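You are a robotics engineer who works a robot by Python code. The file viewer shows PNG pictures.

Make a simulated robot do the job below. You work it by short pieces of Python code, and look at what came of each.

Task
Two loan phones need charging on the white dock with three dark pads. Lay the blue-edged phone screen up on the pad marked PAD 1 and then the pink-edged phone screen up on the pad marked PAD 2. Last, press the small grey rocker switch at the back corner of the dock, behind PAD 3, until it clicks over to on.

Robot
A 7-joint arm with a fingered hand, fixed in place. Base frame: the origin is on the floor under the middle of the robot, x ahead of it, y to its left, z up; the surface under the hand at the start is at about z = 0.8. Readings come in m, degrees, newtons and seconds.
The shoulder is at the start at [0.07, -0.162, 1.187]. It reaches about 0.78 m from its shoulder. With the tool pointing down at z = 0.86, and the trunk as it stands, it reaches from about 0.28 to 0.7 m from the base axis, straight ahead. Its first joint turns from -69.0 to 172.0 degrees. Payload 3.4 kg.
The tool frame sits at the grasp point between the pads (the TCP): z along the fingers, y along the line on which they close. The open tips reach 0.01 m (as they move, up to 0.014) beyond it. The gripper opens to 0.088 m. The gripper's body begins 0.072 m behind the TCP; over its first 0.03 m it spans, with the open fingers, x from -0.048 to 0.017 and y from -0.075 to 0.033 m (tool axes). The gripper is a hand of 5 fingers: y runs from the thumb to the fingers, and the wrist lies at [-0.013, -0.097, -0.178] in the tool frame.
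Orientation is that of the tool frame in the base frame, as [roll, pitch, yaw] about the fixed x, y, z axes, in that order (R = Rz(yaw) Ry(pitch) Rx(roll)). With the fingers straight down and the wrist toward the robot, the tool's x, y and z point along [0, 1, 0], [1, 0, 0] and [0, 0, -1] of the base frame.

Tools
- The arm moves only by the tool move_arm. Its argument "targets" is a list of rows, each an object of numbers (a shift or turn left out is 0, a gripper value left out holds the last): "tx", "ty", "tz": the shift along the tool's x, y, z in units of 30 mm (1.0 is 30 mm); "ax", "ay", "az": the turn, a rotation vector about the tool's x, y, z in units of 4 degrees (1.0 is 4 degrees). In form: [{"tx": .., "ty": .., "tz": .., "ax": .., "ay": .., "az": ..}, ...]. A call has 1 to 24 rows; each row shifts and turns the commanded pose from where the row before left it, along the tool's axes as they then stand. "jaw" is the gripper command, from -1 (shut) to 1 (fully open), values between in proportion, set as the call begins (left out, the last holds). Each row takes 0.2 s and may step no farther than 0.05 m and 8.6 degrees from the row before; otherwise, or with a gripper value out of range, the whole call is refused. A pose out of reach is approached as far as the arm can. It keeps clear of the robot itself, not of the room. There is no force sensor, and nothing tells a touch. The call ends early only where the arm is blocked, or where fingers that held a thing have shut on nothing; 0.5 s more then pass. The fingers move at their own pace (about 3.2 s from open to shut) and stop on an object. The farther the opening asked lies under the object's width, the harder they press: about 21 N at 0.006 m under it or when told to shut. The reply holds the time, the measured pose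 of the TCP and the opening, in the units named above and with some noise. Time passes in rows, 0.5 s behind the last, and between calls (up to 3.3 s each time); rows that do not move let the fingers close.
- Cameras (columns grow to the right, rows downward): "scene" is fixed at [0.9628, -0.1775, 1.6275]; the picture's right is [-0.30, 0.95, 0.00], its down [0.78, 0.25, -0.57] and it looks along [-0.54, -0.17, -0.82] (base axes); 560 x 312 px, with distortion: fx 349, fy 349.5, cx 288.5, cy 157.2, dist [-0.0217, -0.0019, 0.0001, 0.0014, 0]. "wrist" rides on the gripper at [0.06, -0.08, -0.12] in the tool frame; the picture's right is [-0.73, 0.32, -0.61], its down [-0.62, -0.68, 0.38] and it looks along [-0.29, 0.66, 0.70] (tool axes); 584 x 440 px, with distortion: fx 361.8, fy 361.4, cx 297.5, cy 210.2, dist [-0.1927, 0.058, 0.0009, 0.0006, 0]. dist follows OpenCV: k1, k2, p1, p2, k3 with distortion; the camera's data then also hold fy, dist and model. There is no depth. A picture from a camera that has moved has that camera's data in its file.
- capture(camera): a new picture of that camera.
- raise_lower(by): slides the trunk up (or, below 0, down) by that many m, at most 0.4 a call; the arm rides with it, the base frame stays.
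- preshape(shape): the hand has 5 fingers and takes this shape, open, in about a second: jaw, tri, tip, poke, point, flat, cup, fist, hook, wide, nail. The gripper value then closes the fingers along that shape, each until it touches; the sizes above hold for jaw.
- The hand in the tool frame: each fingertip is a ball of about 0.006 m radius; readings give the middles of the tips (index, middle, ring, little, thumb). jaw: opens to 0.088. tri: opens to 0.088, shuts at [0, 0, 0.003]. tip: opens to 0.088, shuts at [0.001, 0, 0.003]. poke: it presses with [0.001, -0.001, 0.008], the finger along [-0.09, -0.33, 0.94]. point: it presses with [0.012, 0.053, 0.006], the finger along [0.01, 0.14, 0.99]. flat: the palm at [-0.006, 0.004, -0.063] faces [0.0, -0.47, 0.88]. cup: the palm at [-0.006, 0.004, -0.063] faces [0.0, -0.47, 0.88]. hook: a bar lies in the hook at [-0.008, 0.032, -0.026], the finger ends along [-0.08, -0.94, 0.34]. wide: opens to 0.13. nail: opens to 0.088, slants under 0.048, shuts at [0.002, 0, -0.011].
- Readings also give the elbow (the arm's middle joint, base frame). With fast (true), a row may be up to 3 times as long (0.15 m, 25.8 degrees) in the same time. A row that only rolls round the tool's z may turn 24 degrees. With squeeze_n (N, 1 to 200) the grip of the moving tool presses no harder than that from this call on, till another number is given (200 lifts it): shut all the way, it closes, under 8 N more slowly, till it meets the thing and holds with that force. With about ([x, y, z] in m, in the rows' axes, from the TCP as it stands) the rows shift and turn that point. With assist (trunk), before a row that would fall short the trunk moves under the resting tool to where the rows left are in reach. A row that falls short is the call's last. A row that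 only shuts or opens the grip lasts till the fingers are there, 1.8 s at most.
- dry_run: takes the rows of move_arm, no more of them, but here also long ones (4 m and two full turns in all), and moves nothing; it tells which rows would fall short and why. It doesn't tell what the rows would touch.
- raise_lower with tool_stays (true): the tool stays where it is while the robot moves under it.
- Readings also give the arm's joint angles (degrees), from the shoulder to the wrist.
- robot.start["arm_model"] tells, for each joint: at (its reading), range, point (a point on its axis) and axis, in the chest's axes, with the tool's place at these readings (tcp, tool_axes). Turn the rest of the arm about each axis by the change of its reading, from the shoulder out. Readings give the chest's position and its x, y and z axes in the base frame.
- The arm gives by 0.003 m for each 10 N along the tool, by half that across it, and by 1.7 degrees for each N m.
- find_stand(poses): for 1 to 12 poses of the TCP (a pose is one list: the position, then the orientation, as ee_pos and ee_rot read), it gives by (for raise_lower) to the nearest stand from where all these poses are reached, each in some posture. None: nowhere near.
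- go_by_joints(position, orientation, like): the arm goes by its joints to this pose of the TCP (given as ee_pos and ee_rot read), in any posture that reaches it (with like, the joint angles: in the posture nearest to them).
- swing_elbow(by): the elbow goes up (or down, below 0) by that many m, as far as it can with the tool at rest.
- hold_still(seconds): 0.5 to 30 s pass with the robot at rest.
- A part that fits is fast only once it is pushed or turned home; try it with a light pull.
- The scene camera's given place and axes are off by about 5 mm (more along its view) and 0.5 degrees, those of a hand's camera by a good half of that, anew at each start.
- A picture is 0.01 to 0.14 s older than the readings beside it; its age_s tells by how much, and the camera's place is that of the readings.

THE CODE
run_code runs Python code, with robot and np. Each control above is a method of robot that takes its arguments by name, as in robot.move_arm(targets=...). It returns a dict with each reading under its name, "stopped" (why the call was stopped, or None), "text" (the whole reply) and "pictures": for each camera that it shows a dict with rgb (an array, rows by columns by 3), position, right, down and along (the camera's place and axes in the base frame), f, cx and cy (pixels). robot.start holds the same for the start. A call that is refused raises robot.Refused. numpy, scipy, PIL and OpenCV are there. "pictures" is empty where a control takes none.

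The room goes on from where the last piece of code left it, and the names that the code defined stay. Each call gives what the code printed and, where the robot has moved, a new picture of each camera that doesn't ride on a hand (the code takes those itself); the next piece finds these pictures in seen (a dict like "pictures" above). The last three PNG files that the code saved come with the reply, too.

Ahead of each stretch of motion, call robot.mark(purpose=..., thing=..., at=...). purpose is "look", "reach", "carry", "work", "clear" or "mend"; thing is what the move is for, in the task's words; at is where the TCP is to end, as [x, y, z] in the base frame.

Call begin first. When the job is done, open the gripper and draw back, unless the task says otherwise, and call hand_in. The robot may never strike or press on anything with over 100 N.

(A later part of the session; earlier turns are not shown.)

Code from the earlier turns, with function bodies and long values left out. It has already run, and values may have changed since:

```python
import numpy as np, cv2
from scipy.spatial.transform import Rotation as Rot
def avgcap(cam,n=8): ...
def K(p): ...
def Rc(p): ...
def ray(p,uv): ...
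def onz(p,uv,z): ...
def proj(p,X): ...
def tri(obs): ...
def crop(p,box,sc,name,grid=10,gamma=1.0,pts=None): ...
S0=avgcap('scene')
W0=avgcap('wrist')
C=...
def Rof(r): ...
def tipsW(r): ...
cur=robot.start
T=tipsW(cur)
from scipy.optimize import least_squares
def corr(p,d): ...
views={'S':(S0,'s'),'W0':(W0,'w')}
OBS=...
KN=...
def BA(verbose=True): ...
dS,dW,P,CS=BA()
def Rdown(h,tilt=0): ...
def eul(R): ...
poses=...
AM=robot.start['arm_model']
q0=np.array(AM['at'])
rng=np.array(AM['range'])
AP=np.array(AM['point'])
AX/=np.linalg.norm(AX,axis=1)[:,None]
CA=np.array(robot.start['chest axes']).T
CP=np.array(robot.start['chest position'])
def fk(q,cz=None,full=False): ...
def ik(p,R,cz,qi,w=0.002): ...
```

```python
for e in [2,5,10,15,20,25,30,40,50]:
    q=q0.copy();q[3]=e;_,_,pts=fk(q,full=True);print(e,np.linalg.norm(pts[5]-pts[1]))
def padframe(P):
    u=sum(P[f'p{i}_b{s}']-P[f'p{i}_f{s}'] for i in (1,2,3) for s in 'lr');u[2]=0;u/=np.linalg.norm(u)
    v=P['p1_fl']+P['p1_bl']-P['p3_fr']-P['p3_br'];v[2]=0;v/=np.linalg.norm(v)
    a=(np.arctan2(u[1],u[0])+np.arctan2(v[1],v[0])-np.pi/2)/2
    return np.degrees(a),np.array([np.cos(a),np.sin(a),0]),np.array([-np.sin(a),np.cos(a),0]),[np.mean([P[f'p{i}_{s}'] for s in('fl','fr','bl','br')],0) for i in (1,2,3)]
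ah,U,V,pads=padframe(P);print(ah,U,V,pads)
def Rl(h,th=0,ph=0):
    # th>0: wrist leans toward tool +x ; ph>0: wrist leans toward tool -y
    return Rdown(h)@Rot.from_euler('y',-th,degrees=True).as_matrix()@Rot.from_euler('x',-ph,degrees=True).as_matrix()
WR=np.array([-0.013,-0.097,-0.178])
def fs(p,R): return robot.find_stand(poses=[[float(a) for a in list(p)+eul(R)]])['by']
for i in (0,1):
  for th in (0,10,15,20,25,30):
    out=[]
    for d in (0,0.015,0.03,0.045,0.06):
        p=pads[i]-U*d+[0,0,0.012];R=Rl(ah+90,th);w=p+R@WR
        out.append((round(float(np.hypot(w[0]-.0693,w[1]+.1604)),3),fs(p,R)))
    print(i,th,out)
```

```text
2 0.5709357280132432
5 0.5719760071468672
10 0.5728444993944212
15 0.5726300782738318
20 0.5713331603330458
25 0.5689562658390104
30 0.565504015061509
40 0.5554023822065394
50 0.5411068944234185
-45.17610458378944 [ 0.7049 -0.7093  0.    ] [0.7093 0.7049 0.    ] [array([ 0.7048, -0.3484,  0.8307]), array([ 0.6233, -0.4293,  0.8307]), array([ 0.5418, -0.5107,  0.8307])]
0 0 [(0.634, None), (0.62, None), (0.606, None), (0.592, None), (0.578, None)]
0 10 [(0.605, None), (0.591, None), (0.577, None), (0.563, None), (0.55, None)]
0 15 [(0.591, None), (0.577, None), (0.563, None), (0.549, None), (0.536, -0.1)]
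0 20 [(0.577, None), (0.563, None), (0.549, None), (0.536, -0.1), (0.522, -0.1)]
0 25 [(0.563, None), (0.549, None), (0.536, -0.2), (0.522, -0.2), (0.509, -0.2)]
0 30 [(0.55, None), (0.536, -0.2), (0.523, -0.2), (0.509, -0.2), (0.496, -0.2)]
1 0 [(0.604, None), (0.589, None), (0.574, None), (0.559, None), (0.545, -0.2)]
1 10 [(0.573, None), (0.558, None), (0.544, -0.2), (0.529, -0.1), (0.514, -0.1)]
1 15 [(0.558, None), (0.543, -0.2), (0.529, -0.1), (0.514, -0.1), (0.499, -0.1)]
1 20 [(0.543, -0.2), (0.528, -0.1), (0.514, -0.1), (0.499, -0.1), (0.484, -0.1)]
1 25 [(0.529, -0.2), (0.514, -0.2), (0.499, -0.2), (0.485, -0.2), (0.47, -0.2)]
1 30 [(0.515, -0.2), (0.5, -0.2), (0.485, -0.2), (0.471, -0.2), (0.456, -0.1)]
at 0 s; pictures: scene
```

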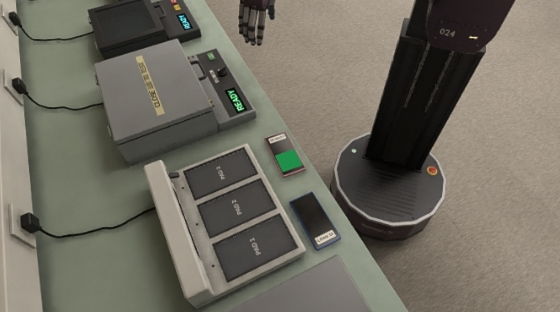

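```python
rs=np.random.RandomState(0)
def allik(p,R,cz,n=40):
    out=[]
    for i in range(n):
        qi=rs.uniform(rng[:,0],rng[:,1]);q,e,a=ik(p,R,cz,qi,w=0.0005)
        if e<0.0005 and a<0.3: out.append(np.r_[q,fk(q,cz,True)[2][3]])
    return np.array(sorted(out,key=lambda r:r[-1]))
blue=np.array([0.586,-0.239,0.812])
for nm,p,R in [('pre',blue+V*0.04+[0,0,0.08],Rl(ah,10)),('pick',blue+V*0.04,Rl(ah,10)),('place',pads[0]-U*0.048+[0,0,0.012],Rl(ah+90,10))]:
    print(nm);o=allik(p,R,1.03)
    for r_ in o[::2]: print(np.round(r_[:7]),r_[7:])
def row(p0,R0,p1,R1):
    t=R0.T@(np.array(p1)-p0)/0.03;a=np.degrees(Rot.from_matrix(R0.T@R1).as_rotvec())/4
    return dict(zip(['tx','ty','tz','ax','ay','az'],map(float,np.r_[t,a])))
cmdp=np.array(cur['ee_pos']);cmdR=Rof(cur)
def dry(wps):
    rows=[];p,R=cmdp,cmdR
    for p1,R1 in wps: rows.append(row(p,R,p1,R1));p,R=np.array(p1),R1
    return robot.dry_run(targets=rows)
dz=np.array([0,0,0.157])
r=dry([(blue+V*0.04+[0,0,0.08]+dz,Rl(ah,10)),(blue+V*0.04+dz,Rl(ah,10)),(blue+V*0.04+[0,0,0.06]+dz,Rl(ah,10)),(pads[0]-U*0.048+[0,0,0.04]+dz,Rl(ah+90,10)),(pads[0]-U*0.048+[0,0,0.012]+dz,Rl(ah+90,10))]);print(r)
r=dry([(blue+V*0.04+[0,0,0.08],Rl(ah,10)),(blue+V*0.04,Rl(ah,10))]);print(r)
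```

```text
pre
[ 113.   24. -125.   73. -100.   81.  -91.] [ 0.3435 -0.2661  1.1294]
[ 113.   24. -125.   73.   80.  -81.   89.] [ 0.3435 -0.2663  1.1295]
[ 113.   24. -125.   73.   80.  -81.   89.] [ 0.3435 -0.2663  1.1295]
[ 113.   24. -125.   73.   80.  -81.   89.] [ 0.3435 -0.2663  1.1295]
[ 113.   24. -125.   73.   80.  -81.   89.] [ 0.3435 -0.2663  1.1295]
[ 115.   23. -128.   73.  -98.   79.  -91.] [ 0.3428 -0.2621  1.1355]
[ 120.   18. -141.   73.   92.  -71.   89.] [ 0.3394 -0.2409  1.1597]
[ 122.   16. -147.   73.  -83.   67.  -91.] [ 0.3379 -0.2282  1.1698]
pick
[ 100.   26. -118.   73. -112.   81.  -87.] [ 0.3553 -0.2748  1.0673]
[ 100.   26. -118.   73. -112.   81.  -87.] [ 0.3553 -0.2748  1.0673]
[ 100.   26. -118.   73.   68.  -81.   93.] [ 0.3552 -0.275   1.0674]
[ 100.   26. -118.   73.   68.  -81.   93.] [ 0.3552 -0.275   1.0674]
[ 100.   26. -118.   73.   68.  -81.   93.] [ 0.3552 -0.275   1.0674]
[ 102.   25. -122.   73.   71.  -78.   94.] [ 0.3557 -0.2701  1.077 ]
[ 110.   19. -140.   73.  -96.   67.  -83.] [ 0.357  -0.2418  1.113 ]
[ 111.   18. -143.   73.   86.  -66.   97.] [ 0.357  -0.2373  1.1173]
[ 113.   16. -147.   73.   90.  -63.   97.] [ 0.357  -0.2283  1.1244]
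place
[  72.   27.  -13.   36. -131.   80.  119.] [ 0.3432 -0.2928  0.9691]
[ 72.  28. -18.  36.  53. -79. -60.] [ 0.3415 -0.2971  0.9707]
[ 74.  31. -32.  36.  65. -75. -58.] [ 0.3371 -0.3083  0.9782]
[  76.   34.  -44.   36. -105.   71.  123.] [ 0.3343 -0.3158  0.9865]
[ 77.  35. -49.  36.  80. -70. -56.] [ 0.3331 -0.3188  0.9902]
[ 79.  36. -55.  36.  85. -68. -56.] [ 0.332  -0.3217  0.995 ]
[ 81.  37. -64.  36.  92. -66. -56.] [ 0.3308 -0.325   1.0023]
[ 83.  37. -71.  36. -82.  64. 124.] [ 0.3304 -0.3267  1.0083]
[ 87.   6.  82.  36. 135.  81.  89.] [ 0.3735 -0.2198  1.0157]
[ 86.  38. -81.  36. 106. -61. -57.] [ 0.3297 -0.3287  1.0169]
[  96.   37. -116.   35.  -42.   53.  117.] [ 0.3319 -0.3248  1.0473]
[ 98.   9. 123.  35.  95.  68.  82.] [ 0.3704 -0.2297  1.059 ]
[103.  13. 144.  35.  73.  61.  83.] [ 0.3644 -0.2452  1.0746]
[ 104.   14.  147.   36. -110.  -60.  -97.] [ 0.3634 -0.2477  1.0766]
{'stopped': None, 'text': 'would fall short: row 1, 2, 3, 4, 5 (row 1: joint 2, 7 at its end (1 is at the shoulder); short by 0.33 m and 40.0 degrees; another posture of the arm reaches the last pose; with assist the robot looks for a place from which the rows are in reach)\nfingertips at the last pose, as now bent (base frame): [[0.704, -0.274, 0.997], [0.714, -0.283, 0.999], [0.724, -0.293, 1.004], [0.729, -0.301, 1.022], [0.637, -0.347, 0.999]]', 'would fall short': 'row 1, 2, 3, 4, 5 (row 1: joint 2, 7 at its end (1 is at the shoulder); short by 0.33 m and 40.0 degrees; another posture of the arm reaches the last pose; with assist the robot looks for a place from which the rows are in reach)', 'fingertips at the last pose, as now bent (base frame)': [[0.704, -0.274, 0.997], [0.714, -0.283, 0.999], [0.724, -0.293, 1.004], [0.729, -0.301, 1.022], [0.637, -0.347, 0.999]],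 'pictures': {}}
{'stopped': None, 'text': 'would fall short: row 1, 2 (row 1: joint 2, 7 at its end (1 is at the shoulder); short by 0.374 m and 39.0 degrees; another posture of the arm reaches the last pose; with assist the robot looks for a place from which the rows are in reach)\nfingertips at the last pose, as now bent (base frame): [[0.653, -0.241, 0.809], [0.644, -0.251, 0.811], [0.635, -0.26, 0.816], [0.626, -0.266, 0.834], [0.58, -0.174, 0.811]]', 'would fall short': 'row 1, 2 (row 1: joint 2, 7 at its end (1 is at the shoulder); short by 0.374 m and 39.0 degrees; another posture of the arm reaches the last pose; with assist the robot looks for a place from which the rows are in reach)', 'fingertips at the last pose, as now bent (base frame)': [[0.653, -0.241, 0.809], [0.644, -0.251, 0.811], [0.635, -0.26, 0.816], [0.626, -0.266, 0.834], [0.58, -0.174, 0.811]], 'pictures': {}}
at 0 s; pictures: scene
```

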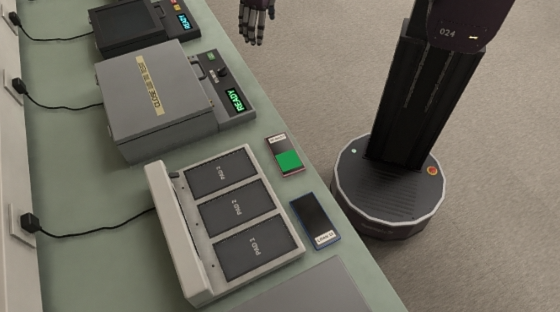

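```python
Sc,Wc=CS['S'],CS['W0']
def uv(X): X=np.array(X);return np.array([(X-pads[0])@U,(X-pads[0])@V,X[2]])
b1=onz(Wc,(144,37),0.8);b2=onz(Wc,(265,64),0.8);print(b1,b2,uv(b1),uv(b2))
for z in (0.9,0.95,1.0,1.05,1.1): print(z,uv(onz(Sc,(337,255),z)))
print('blue',uv(blue))
cz=1.07
R=Rl(ah,10);p=blue+V*0.04+[0,0,0.08]
qpre,e,a=ik(p,R,cz,np.array([105,22,-128,72,75,-72,92.]));print(qpre,e,a)
for s_ in np.linspace(0,1,11):
    q=q0+(qpre-q0)*s_;a,b,pts=fk(q,None,True);print(round(s_,1),a,uv(a),b[:,2],'cam',uv(a+b@[.06,-.08,-.12]),'elbow',pts[3])
crop(W0,(100,0,400,120),4,'a.png',grid=20)
crop(S0,(200,220,420,312),5,'b.png',grid=20)
```

```text
[ 0.7449 -0.1632  0.8   ] [ 0.9393 -0.3518  0.8   ] [-0.1031  0.159   0.8   ] [0.1677 0.1639 0.8   ]
0.9 [-0.142   0.1255  0.9   ]
0.95 [-0.1279  0.1377  0.95  ]
1.0 [-0.1139  0.1499  1.    ]
1.05 [-0.0998  0.1621  1.05  ]
1.1 [-0.0858  0.1743  1.1   ]
blue [-0.1614 -0.0072  0.812 ]
[ 109.8044   23.7242 -127.9296   73.817    78.5084  -77.328    92.3679] 2.424606349047447e-07 3.996941179356345e-05
0.0 [ 0.3178 -0.4422  1.1399] [-0.2063 -0.3406  1.1399] [-0.0003 -0.0011 -1.    ] cam [-0.3053 -0.355   1.2599] elbow [ 0.0084 -0.3468  1.428 ]
0.1 [ 0.3507 -0.4796  1.1208] [-0.1566 -0.3436  1.1208] [ 0.2763  0.1414 -0.9506] cam [-0.2674 -0.3732  1.2268] elbow [-0.0097 -0.3969  1.3721]
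0.2 [ 0.3843 -0.5099  1.0851] [-0.1114 -0.3412  1.0851] [ 0.4636  0.2184 -0.8587] cam [-0.2283 -0.3724  1.1839] elbow [-0.0066 -0.4353  1.3098]
0.3 [ 0.4235 -0.5204  1.0347] [-0.0763 -0.3207  1.0347] [ 0.5566  0.2606 -0.7888] cam [-0.1916 -0.3479  1.1366] elbow [ 0.0179 -0.46    1.2495]
0.4 [ 0.4694 -0.5036  0.9801] [-0.0559 -0.2764  0.9801] [ 0.5681  0.298  -0.7671] cam [-0.1619 -0.2985  1.0927] elbow [ 0.0613 -0.4703  1.1993]
0.5 [ 0.5171 -0.4608  0.9339] [-0.0526 -0.2123  0.9339] [ 0.5115  0.3383 -0.7899] cam [-0.1441 -0.2286  1.0594] elbow [ 0.118  -0.466   1.1652]
0.6 [ 0.5594 -0.4012  0.9055] [-0.0651 -0.1404  0.9055] [ 0.3999  0.3634 -0.8415] cam [-0.1414 -0.147   1.0416] elbow [ 0.181  -0.4476  1.1511]
0.7 [ 0.5905 -0.3379  0.8989] [-0.088  -0.0737  0.8989] [ 0.2534  0.3416 -0.905 ] cam [-0.1536 -0.0645  1.0403] elbow [ 0.2423 -0.4162  1.1578]
0.8 [ 0.6091 -0.2825  0.9146] [-0.1142 -0.0215  0.9146] [ 0.1008  0.2492 -0.9632] cam [-0.1775  0.0094  1.054 ] elbow [ 0.2946 -0.3737  1.1832]
0.9 [ 0.6167 -0.2406  0.9519] [-0.1386  0.0134  0.9519] [-0.0295  0.0859 -0.9959] cam [-0.208   0.069   1.0803] elbow [ 0.3317 -0.3222  1.2227]
1.0 [ 0.6144 -0.2108  1.0096] [-0.1614  0.0328  1.0096] [-0.1232 -0.1224 -0.9848] cam [-0.2414  0.1128  1.1174] elbow [ 0.3499 -0.2641  1.2701]
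at 0 s; pictures: a.png, b.png
```

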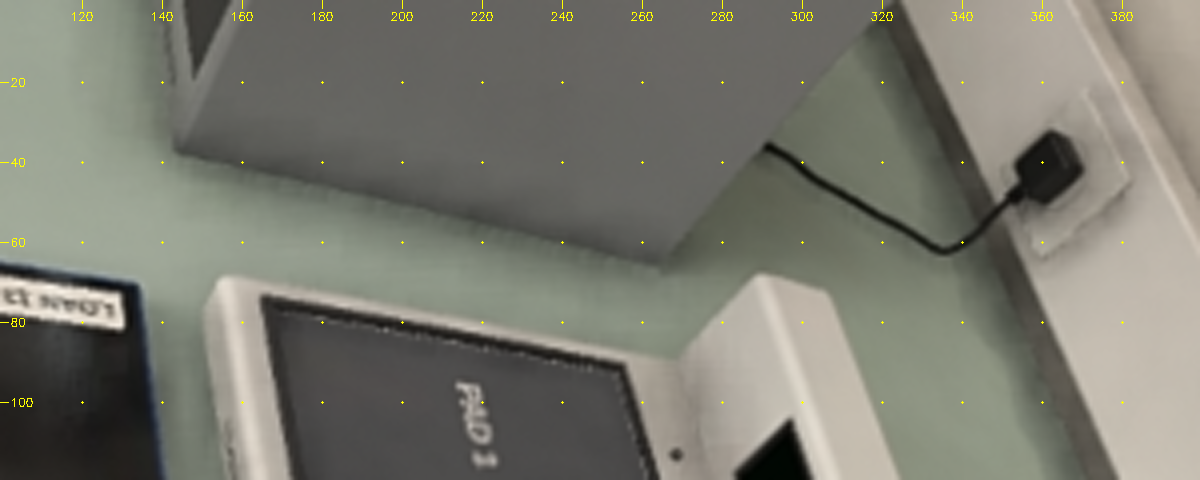

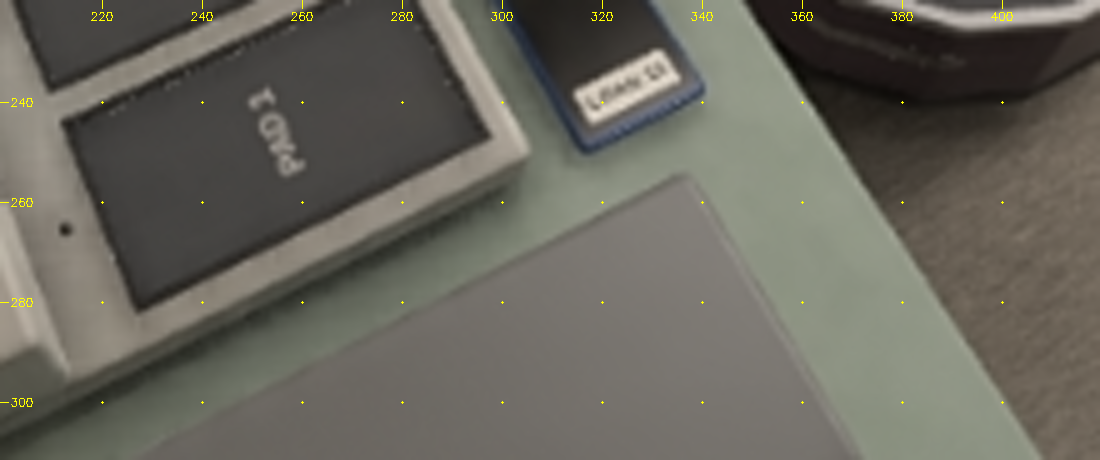

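```python
def L(a): return [float(x) for x in a]
R=Rl(ah,10);p=blue+V*0.035+[0,0,0.19]
qpre,e,a=ik(p,R,1.1876,np.array([110,21,-134,74,83,-72,92.]));print(qpre,e,a)
robot.mark(purpose='reach',thing='blue-edged phone',at=L(blue+V*0.04))
r=robot.preshape(shape='tri');print(r['text'])
try:
    r=robot.go_by_joints(position=L(p),orientation=L(eul(R)),like=L(qpre));print(r['text'])
    cur=r;cmdp=p.copy();cmdR=R.copy()
    W1=avgcap('wrist');S1=avgcap('scene');r1=r
    crop(W1,(0,0,584,440),2,'a.png',grid=20)
except robot.Refused as ex: print('refused',ex)
```

```text
[ 112.2478   22.2751 -134.5298   75.2359   82.0864  -72.835    94.2378] 6.068981168753589e-09 2.1925051165368763e-06
t: 0.9
ee_pos: [0.3174, -0.4474, 1.1376]
ee_rot: [-180.0, -0.2, 90.0]
grip_width: 0.0863
shape: tri
fingertips: [[0.0069, 0.0493, 0.0014], [-0.0075, 0.0502, 0.0025], [-0.0208, -0.0058, -0.0415], [-0.0302, -0.0068, -0.0469], [0.0001, -0.05, 0.0019]]
joint angles: [18.6, 146.8, -48.0, 115.2, -13.7, 28.6, 136.4]
elbow: [0.0074, -0.3481, 1.4263]
trunk travel left (down, up): [-0.673, 0.267]
chest position: [-0.0011, -0.0014, 1.1876]
chest axes: [[1.0, 0.0, 0.0004], [0.0, 1.0, 0.0023], [-0.0004, -0.0023, 1.0]]
t: 5.6
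ee_pos: [0.6114, -0.2146, 1.0011]
ee_rot: [180.0, 10.1, 45.1]
grip_width: 0.0863
shape: tri
fingertips: [[0.0069, 0.0493, 0.0014], [-0.0075, 0.0502, 0.0025], [-0.0205, -0.0054, -0.0462], [-0.0293, -0.0068, -0.0513], [0.0001, -0.05, 0.0019]]
joint angles: [112.6, 22.2, -134.4, 76.0, 82.0, -73.2, 94.6]
elbow: [0.3485, -0.2609, 1.2831]
trunk travel left (down, up): [-0.673, 0.267]
chest position: [0.001, -0.0017, 1.1869]
chest axes: [[1.0, 0.0, -0.0012], [0.0, 1.0, 0.0014], [0.0012, -0.0014, 1.0]]
at 6 s; pictures: scene, a.png
```

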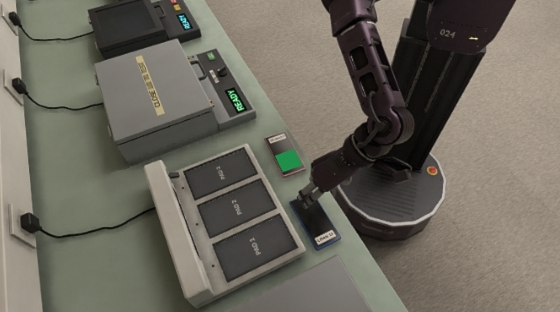

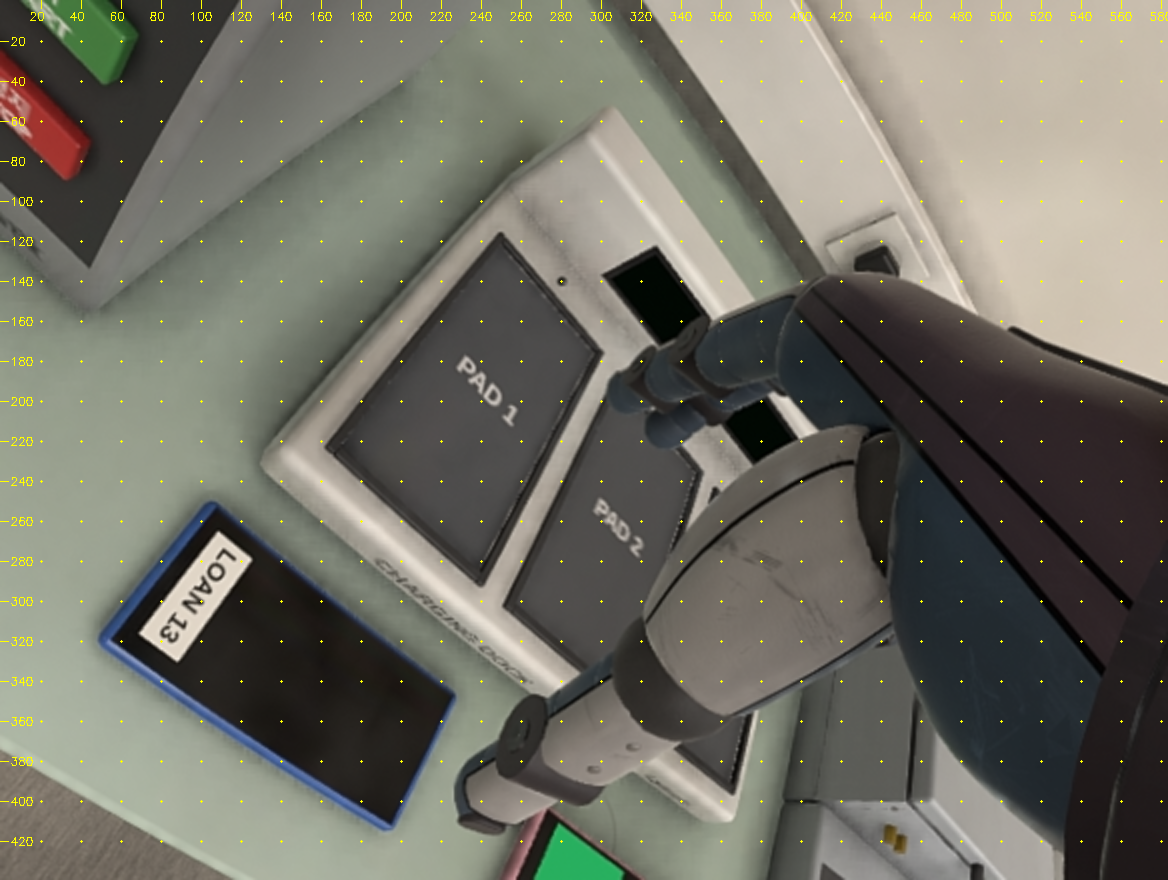

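```python
W1c=corr(W1,dW)
nm=['bl1','bl2','bl3','bl4','p1_fl','p1_fr','p1_br','p1_bl','p2_fl','p2_br','led1','p3_fr']
pp=proj(W1c,[P[n] for n in nm])
for n,q in zip(nm,pp): print(n,q)
crop(W1,(40,240,140,340),10,'a.png',pts=pp)
crop(W1,(150,105,310,315),6,'b.png',pts=pp)
crop(W1,(150,330,240,425),10,'c.png',pts=pp)
dz=np.array([0,0,0.12])
for th,d in [(10,0.03),(10,0.035),(10,0.04),(10,0.045),(10,0.05),(13,0.04),(13,0.045),(15,0.04)]:
    g=blue+V*(d-0.005)+dz;pl=pads[0]-U*d+[0,0,0.012]+dz
    wp=[(g,Rl(ah,th)),(g+[0,0,0.055],Rl(ah,th)),((g+pl)/2+[0,0,0.045],Rl(ah+45,th)),(pl+[0,0,0.025],Rl(ah+90,th)),(pl,Rl(ah+90,th))]
    print(th,d,dry(wp)['text'].split('\n')[0])
```

```text
bl1 [126.8895 278.8229]
bl2 [ 89.7309 330.9815]
bl3 [ 68.9019 316.1039]
bl4 [109.1072 263.3987]
p1_fl [162.8001 222.2329]
p1_fr [241.4702 293.966 ]
p1_br [302.1351 176.3601]
p1_bl [249.9754 114.7355]
p2_fl [251.8953 302.1656]
p2_br [351.6212 235.275 ]
led1 [281.11   139.9055]
p3_fr [366.5917 397.1982]
10 0.03 every row is in reach
10 0.035 every row is in reach
10 0.04 every row is in reach
10 0.045 every row is in reach
10 0.05 every row is in reach
13 0.04 every row is in reach
13 0.045 every row is in reach
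15 0.04 every row is in reach
at 6 s; pictures: scene, a.png, b.png, c.png
```

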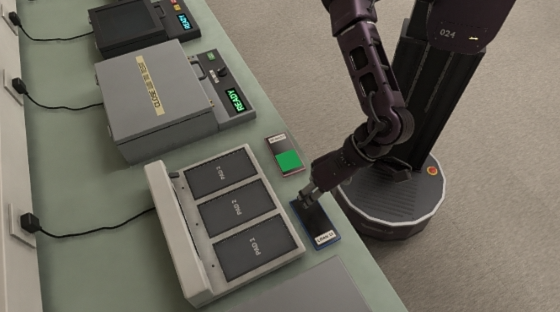

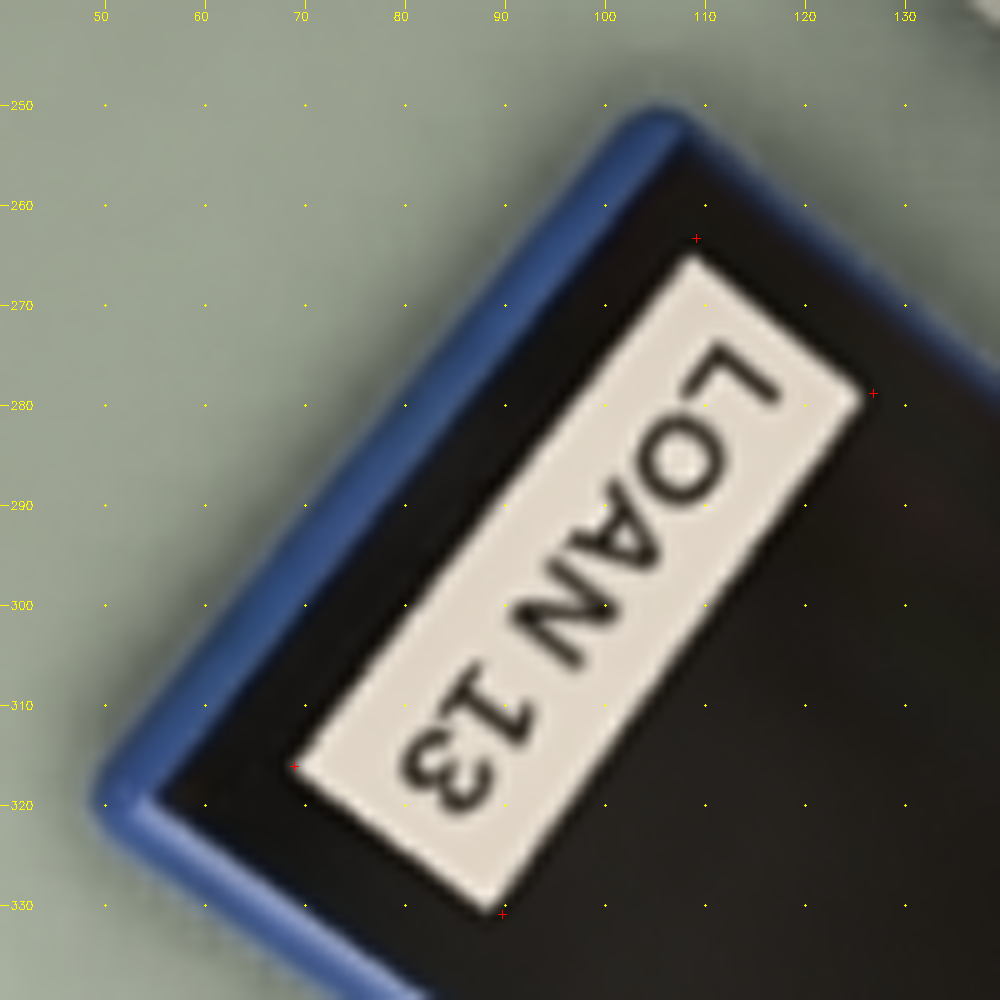

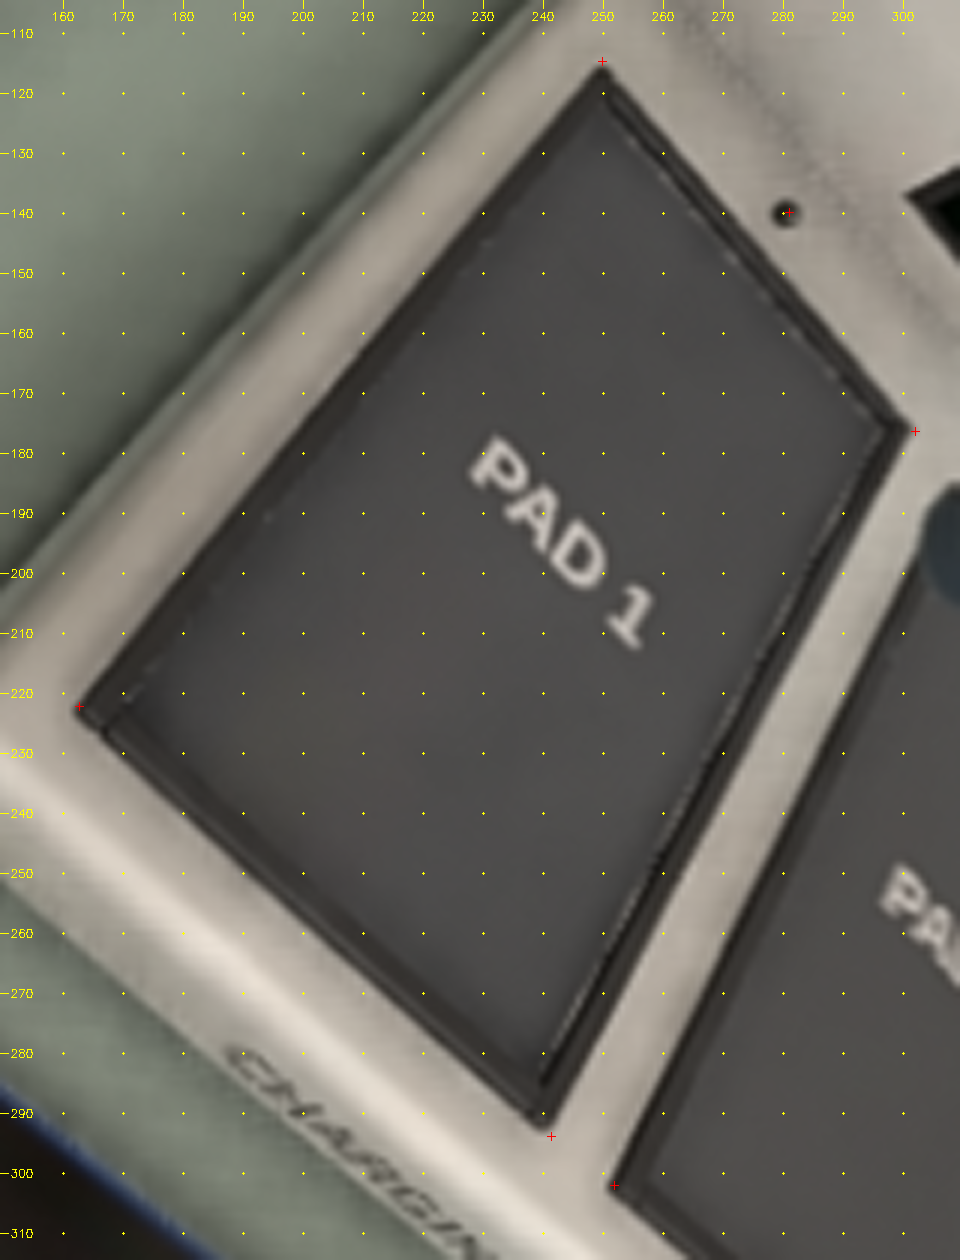

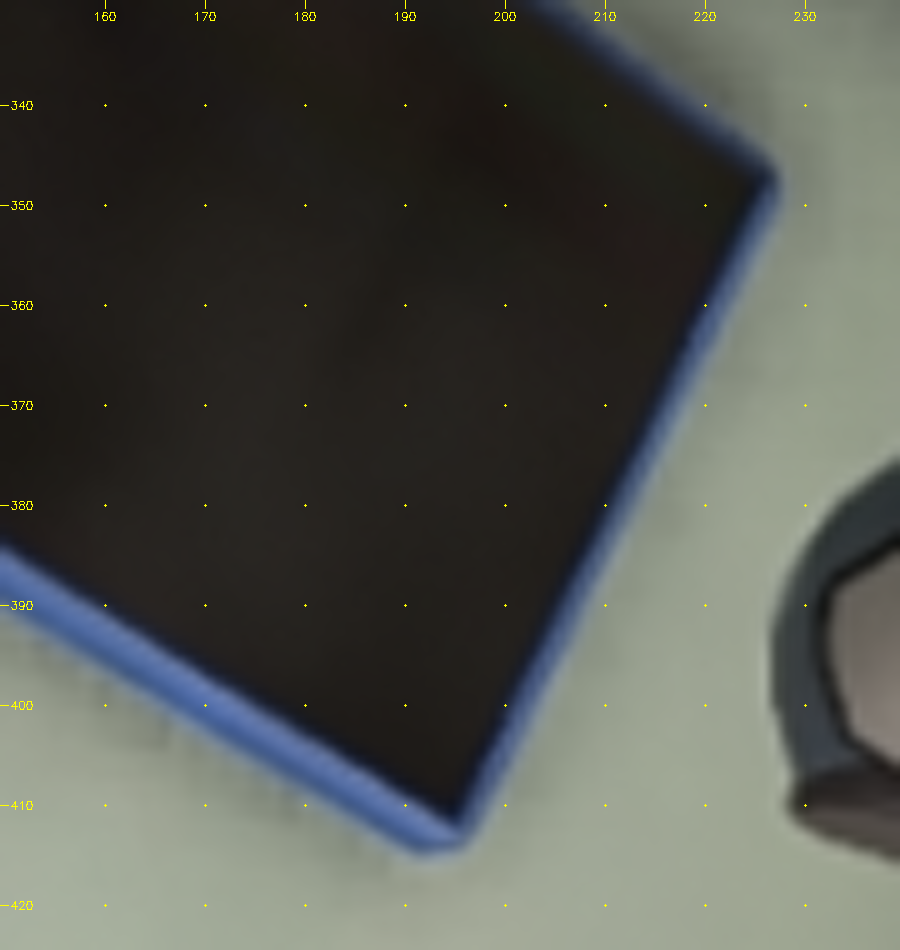

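```python
views['W1']=(W1,'w')
for n,q in {'bl1':(126.1,279.3),'bl2':(88.4,330.8),'bl3':(68.4,316.4),'bl4':(108.6,264.6),'p1_fl':(161.7,222.7),'p1_fr':(240.6,293.2),'p1_br':(301.6,175.8),'p1_bl':(249.8,115),'p2_fl':(250.6,302),'led1':(280.5,140.1),
 'bs1':(108.6,253.4),'bs2':(225.3,347.3),'bs3':(195,411.8),'bs4':(55,318.8)}.items(): OBS.append(('W1',n,q,0.4))
for n,q in {'bs1':(133.6,70.9),'bs2':(143.7,145.2),'bs3':(97.9,143),'bs4':(92.8,64.8)}.items(): OBS.append(('W0',n,q,0.5))
dS,dW,P,CS=BA()
ah,U,V,pads=padframe(P);print(ah,pads)
for th,d in [(0,0.03),(0,0.045),(5,0.03),(10,0.01),(10,0.015),(10,0.02),(10,0.025)]:
    g=blue+V*(d-0.005)+dz;pl=pads[0]-U*d+[0,0,0.012]+dz
    wp=[(g,Rl(ah,th)),(g+[0,0,0.055],Rl(ah,th)),((g+pl)/2+[0,0,0.045],Rl(ah+45,th)),(pl+[0,0,0.025],Rl(ah+90,th)),(pl,Rl(ah+90,th))]
    w=pl+Rl(ah+90,th)@WR
    print(th,d,np.linalg.norm(w-[.0693,-.1604,1.187]),dry(wp)['text'].split('\n')[0])
T1=tipsW(r1)
crop(S1,(285,165,345,225),14,'a.png',pts=proj(CS['S'],T1),gamma=0.6)
```

```text
cost 13.992751478192925 100 scene [-0.0012  0.0001 -0.0005] [-0.1157 -0.168  -0.1363] wrist [-0.0023  0.0001  0.0013] [-0.0157 -0.4362  0.056 ]
bl1 [ 0.6349 -0.2199  0.8076] [0.001  0.0012 0.0015]
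bl2 [ 0.5993 -0.184   0.8075] [0.001  0.0012 0.0015]
bl3 [ 0.6125 -0.1707  0.8075] [0.001  0.0012 0.0015]
bl4 [ 0.6485 -0.2067  0.8076] [0.001  0.0012 0.0015]
bs1 [ 0.6574 -0.2077  0.8077] [0.001  0.0012 0.0018]
bs2 [ 0.5577 -0.3064  0.8069] [0.001  0.0011 0.0014]
bs3 [ 0.5113 -0.2607  0.8078] [0.0011 0.0011 0.0013]
bs4 [ 0.6124 -0.1613  0.8064] [0.001  0.0012 0.0018]
g1 [ 0.4304 -0.3952  0.8075] [0.001  0.0009 0.0015]
g2 [ 0.3906 -0.3494  0.8075] [0.001  0.001  0.0015]
g3 [ 0.4367 -0.3092  0.8075] [0.001  0.001  0.0014]
g4 [ 0.4763 -0.355   0.8075] [0.001  0.001  0.0014]
led1 [ 0.7791 -0.4225  0.8286] [0.0012 0.0012 0.0015]
led2 [ 0.6979 -0.5038  0.8286] [0.0012 0.0011 0.0015]
led3 [ 0.6163 -0.5853  0.8286] [0.0011 0.0011 0.0015]
p1_bl [ 0.804  -0.3763  0.8295] [0.0013 0.0012 0.0013]
p1_br [ 0.7329 -0.4472  0.8294] [0.0011 0.0011 0.0013]
p1_fl [ 0.677  -0.2487  0.8294] [0.001  0.0011 0.0013]
p1_fr [ 0.6058 -0.3193  0.8294] [0.0009 0.001  0.0013]
p2_bl [ 0.7222 -0.4574  0.8295] [0.0012 0.0011 0.0013]
p2_br [ 0.6516 -0.5278  0.8295] [0.0012 0.0011 0.0013]
p2_fl [ 0.5956 -0.3296  0.8294] [0.0009 0.001  0.0013]
p2_fr [ 0.5239 -0.4006  0.8294] [0.0009 0.0009 0.0013]
p3_bl [ 0.6405 -0.5395  0.8295] [0.0012 0.0011 0.0013]
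p3_br [ 0.5702 -0.6098  0.8295] [0.0011 0.0012 0.0013]
p3_fl [ 0.5137 -0.4117  0.8295] [0.0009 0.0009 0.0013]
p3_fr [ 0.4426 -0.4816  0.8295] [0.0009 0.0009 0.0013]
pl1 [ 0.3786 -0.4339  0.8075] [0.001  0.0009 0.0015]
pl2 [ 0.3453 -0.3954  0.8075] [0.001  0.001  0.0015]
pl3 [ 0.3595 -0.3829  0.8075] [0.001  0.001  0.0015]
pl4 [ 0.393  -0.4215  0.8074] [0.001  0.0009 0.0015]
sw_base_l [ 0.6153 -0.6105  0.8699] [0.0022 0.002  0.0028]
sw_base_r [ 0.6058 -0.6187  0.8708] [0.0021 0.002  0.0028]
sw_tip_l [ 0.6002 -0.5972  0.8579] [0.0021 0.002  0.0029]
sw_tip_r [ 0.592  -0.6037  0.8598] [0.0021 0.002  0.0029]
top_fl [ 0.8378 -0.3969  0.8947] [0.0022 0.0019 0.0026]
top_fr [ 0.5883 -0.6478  0.8911] [0.0021 0.0021 0.0027]
-45.12184765728903 [array([ 0.7049, -0.3479,  0.8294]), array([ 0.6233, -0.4289,  0.8294]), array([ 0.5417, -0.5107,  0.8295])]
0 0.03 0.6079869659388003 would fall short: row 4, 5 (row 4: the arm is stretched; short by 0.016 m and 11.0 degrees; no clear posture reaches the last pose from here; it does with the tool turned by [-21.0, -21.0, 0.0] degrees about the base axes; with assist the robot looks for a place from which the rows are in reach)
0 0.045 0.5940899802255215 would fall short: row 4, 5 (row 4: the arm is stretched; short by 0.009 m and 6.0 degrees; no clear posture reaches the last pose from here; it does with the tool turned by [0.0, -30.0, 0.0] degrees about the base axes; with assist the robot looks for a place from which the rows are in reach)
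5 0.03 0.5935329120496302 would fall short: row 4, 5 (row 4: the arm is stretched; short by 0.009 m and 6.0 degrees; no clear posture reaches the last pose from here; it does with the tool turned by [0.0, -30.0, 2.0] degrees about the base axes; with assist the robot looks for a place from which the rows are in reach)
10 0.01 0.5977274205121018 would fall short: row 4, 5 (row 4: the arm is stretched; short by 0.012 m and 7.0 degrees; no clear posture reaches the last pose from here; it does with the tool turned by [-21.0, -21.0, 0.0] degrees about the base axes; with assist the robot looks for a place from which the rows are in reach)
10 0.015 0.5931026240019829 would fall short: row 4, 5 (row 4: the arm is stretched; short by 0.009 m and 5.0 degrees; no clear posture reaches the last pose from here; it does with the tool turned by [-21.0, -21.0, 0.0] degrees about the base axes; with assist the robot looks for a place from which the rows are in reach)
10 0.02 0.5884839640670116 would fall short: row 4, 5 (row 4: the arm is stretched; short by 0.006 m and 4.0 degrees; no clear posture reaches the last pose from here; it does with the tool turned by [0.0, -30.0, 4.0] degrees about the base axes; with assist the robot looks for a place from which the rows are in reach)
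10 0.025 0.5838715863355659 would fall short: row 4, 5 (row 4: the arm is stretched; short by 0.004 m and 2.0 degrees; no clear posture reaches the last pose from here; it does with the tool turned by [0.0, -30.0, 4.0] degrees about the base axes; with assist the robot looks for a place from which the rows are in reach)
at 6 s; pictures: scene, a.png
```

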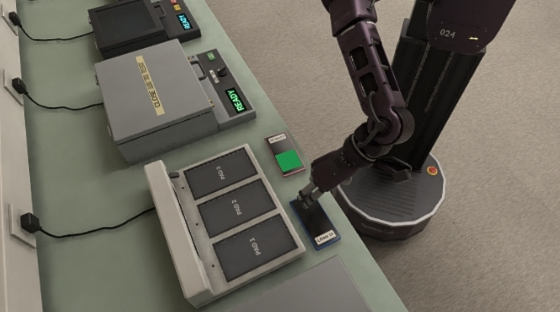

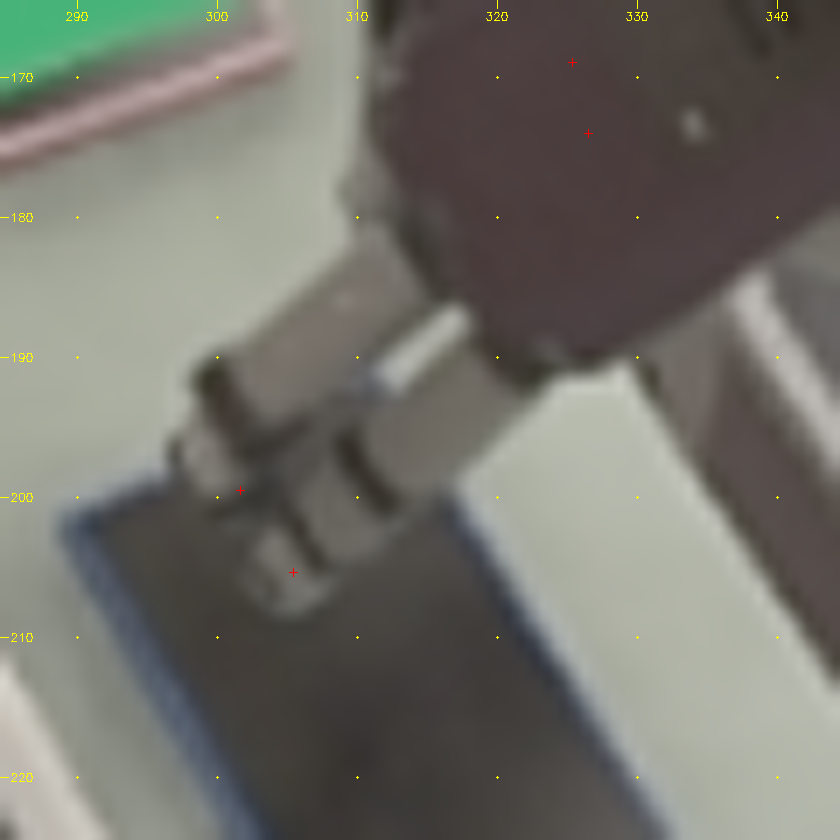

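```python
dz=np.array([0,0,0.135]);th=10;d=0.04
g=blue+V*(d-0.005)+dz;pl=pads[0]-U*d+[0,0,0.012]+dz
t=dry([(g,Rl(ah,th)),(g+[0,0,0.055],Rl(ah,th)),((g+pl)/2+[0,0,0.045],Rl(ah+45,th)),(pl+[0,0,0.025],Rl(ah+90,th)),(pl,Rl(ah+90,th))])['text'];print(t)
if t.startswith('every'):
    r=robot.raise_lower(by=-0.135);print(r['text']);cur=r2=r;cmdp=cmdp-dz
    W2=avgcap('wrist');S2=avgcap('scene')
    nm=['bl1','bl2','bl3','bl4','bs1','bs2','bs3','bs4','p1_fl','p1_fr','p1_br','p1_bl','p2_fl','led1']
    pp=proj(corr(W2,dW),[P[n] for n in nm])
    for n,q in zip(nm,pp): print(n,q)
    crop(W2,(0,0,584,440),2,'a.png',grid=20,pts=pp)
```

```text
every row is in reach
fingertips at the last pose, as now bent (base frame): [[0.707, -0.28, 0.973], [0.717, -0.29, 0.975], [0.681, -0.333, 1.025], [0.686, -0.339, 1.033], [0.641, -0.355, 0.976]]
t: 7.8
ee_pos: [0.6111, -0.2137, 0.8671]
ee_rot: [180.0, 10.1, 45.0]
grip_width: 0.0863
shape: tri
fingertips: [[0.0069, 0.0493, 0.0014], [-0.0075, 0.0502, 0.0025], [-0.0205, -0.0054, -0.0462], [-0.0293, -0.0068, -0.0513], [0.0001, -0.05, 0.0019]]
joint angles: [112.6, 22.2, -134.2, 75.9, 81.9, -73.3, 94.5]
elbow: [0.3518, -0.2612, 1.1464]
trunk travel left (down, up): [-0.538, 0.402]
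chest position: [0.0016, -0.0014, 1.0516]
chest axes: [[1.0, 0.0, -0.0011], [0.0, 1.0, 0.0013], [0.0011, -0.0013, 1.0]]
bl1 [218.0635 248.2586]
bl2 [170.0789 326.0155]
bl3 [139.8557 303.0729]
bl4 [194.0081 225.0973]
bs1 [193.3584 209.0474]
bs2 [337.1771 344.9418]
bs3 [310.2056 436.8895]
bs4 [119.5983 306.7491]
p1_fl [267.6449 167.6603]
p1_fr [358.6825 271.4963]
p1_br [395.3422 135.4641]
p1_bl [341.245   56.0534]
p2_fl [369.2244 283.2691]
led1 [371.8019  91.1935]
at 8 s; pictures: scene, a.png
```

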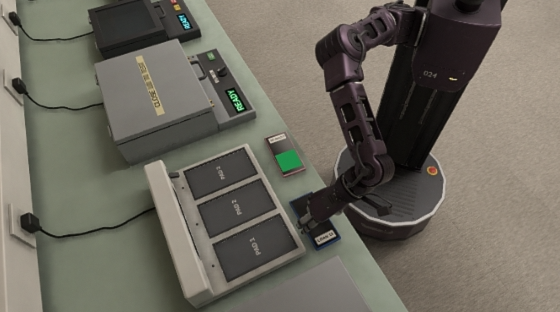

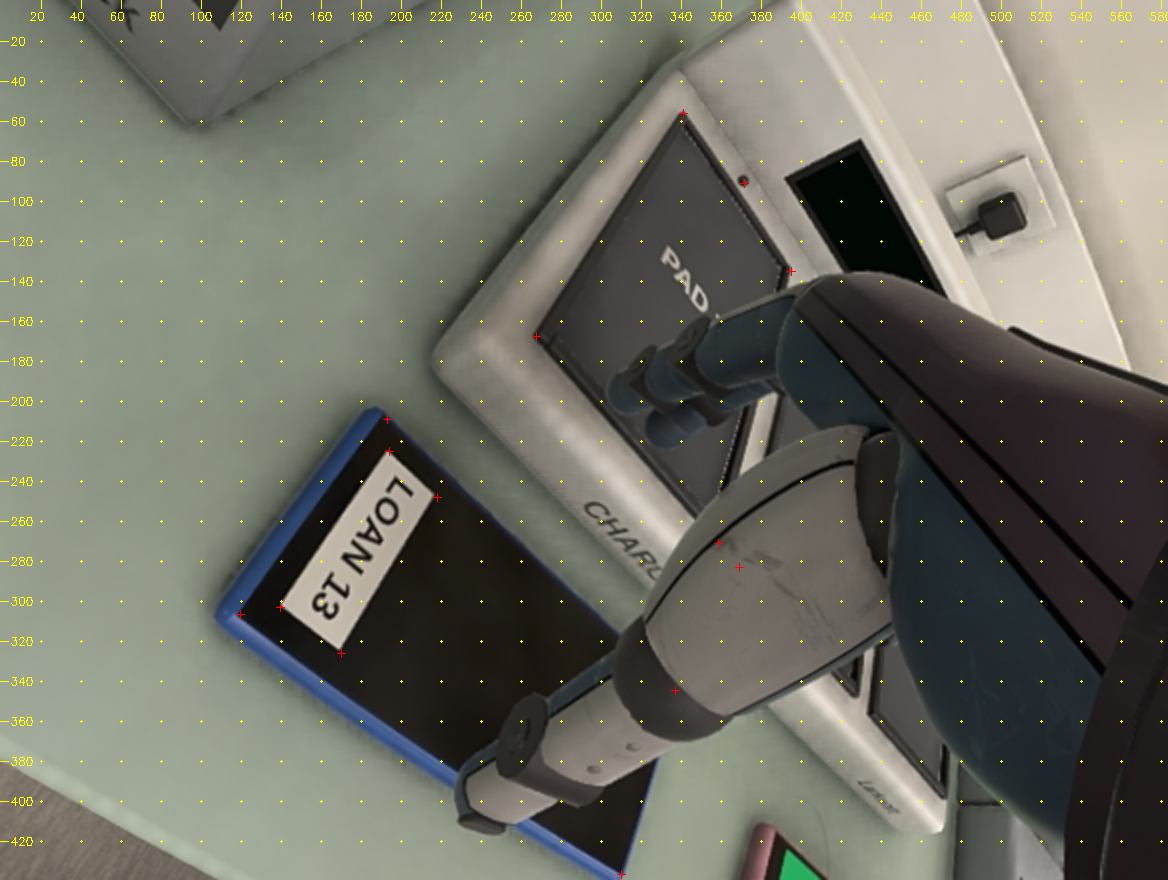

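```python
crop(W2,(100,195,230,335),8,'a.png',pts=pp,gamma=0.75)
crop(W2,(255,45,405,230),6,'b.png',pts=np.r_[pp,proj(corr(W2,dW),tipsW(r2))],gamma=0.7)
crop(W2,(210,330,490,440),4,'c.png',pts=np.r_[pp,proj(corr(W2,dW),np.r_[tipsW(r2),[P['p2_fr'],P['p3_fl'],P['p3_fr'],P['g4']]])],gamma=0.7)
```

```text
at 8 s; pictures: a.png, b.png, c.png
```

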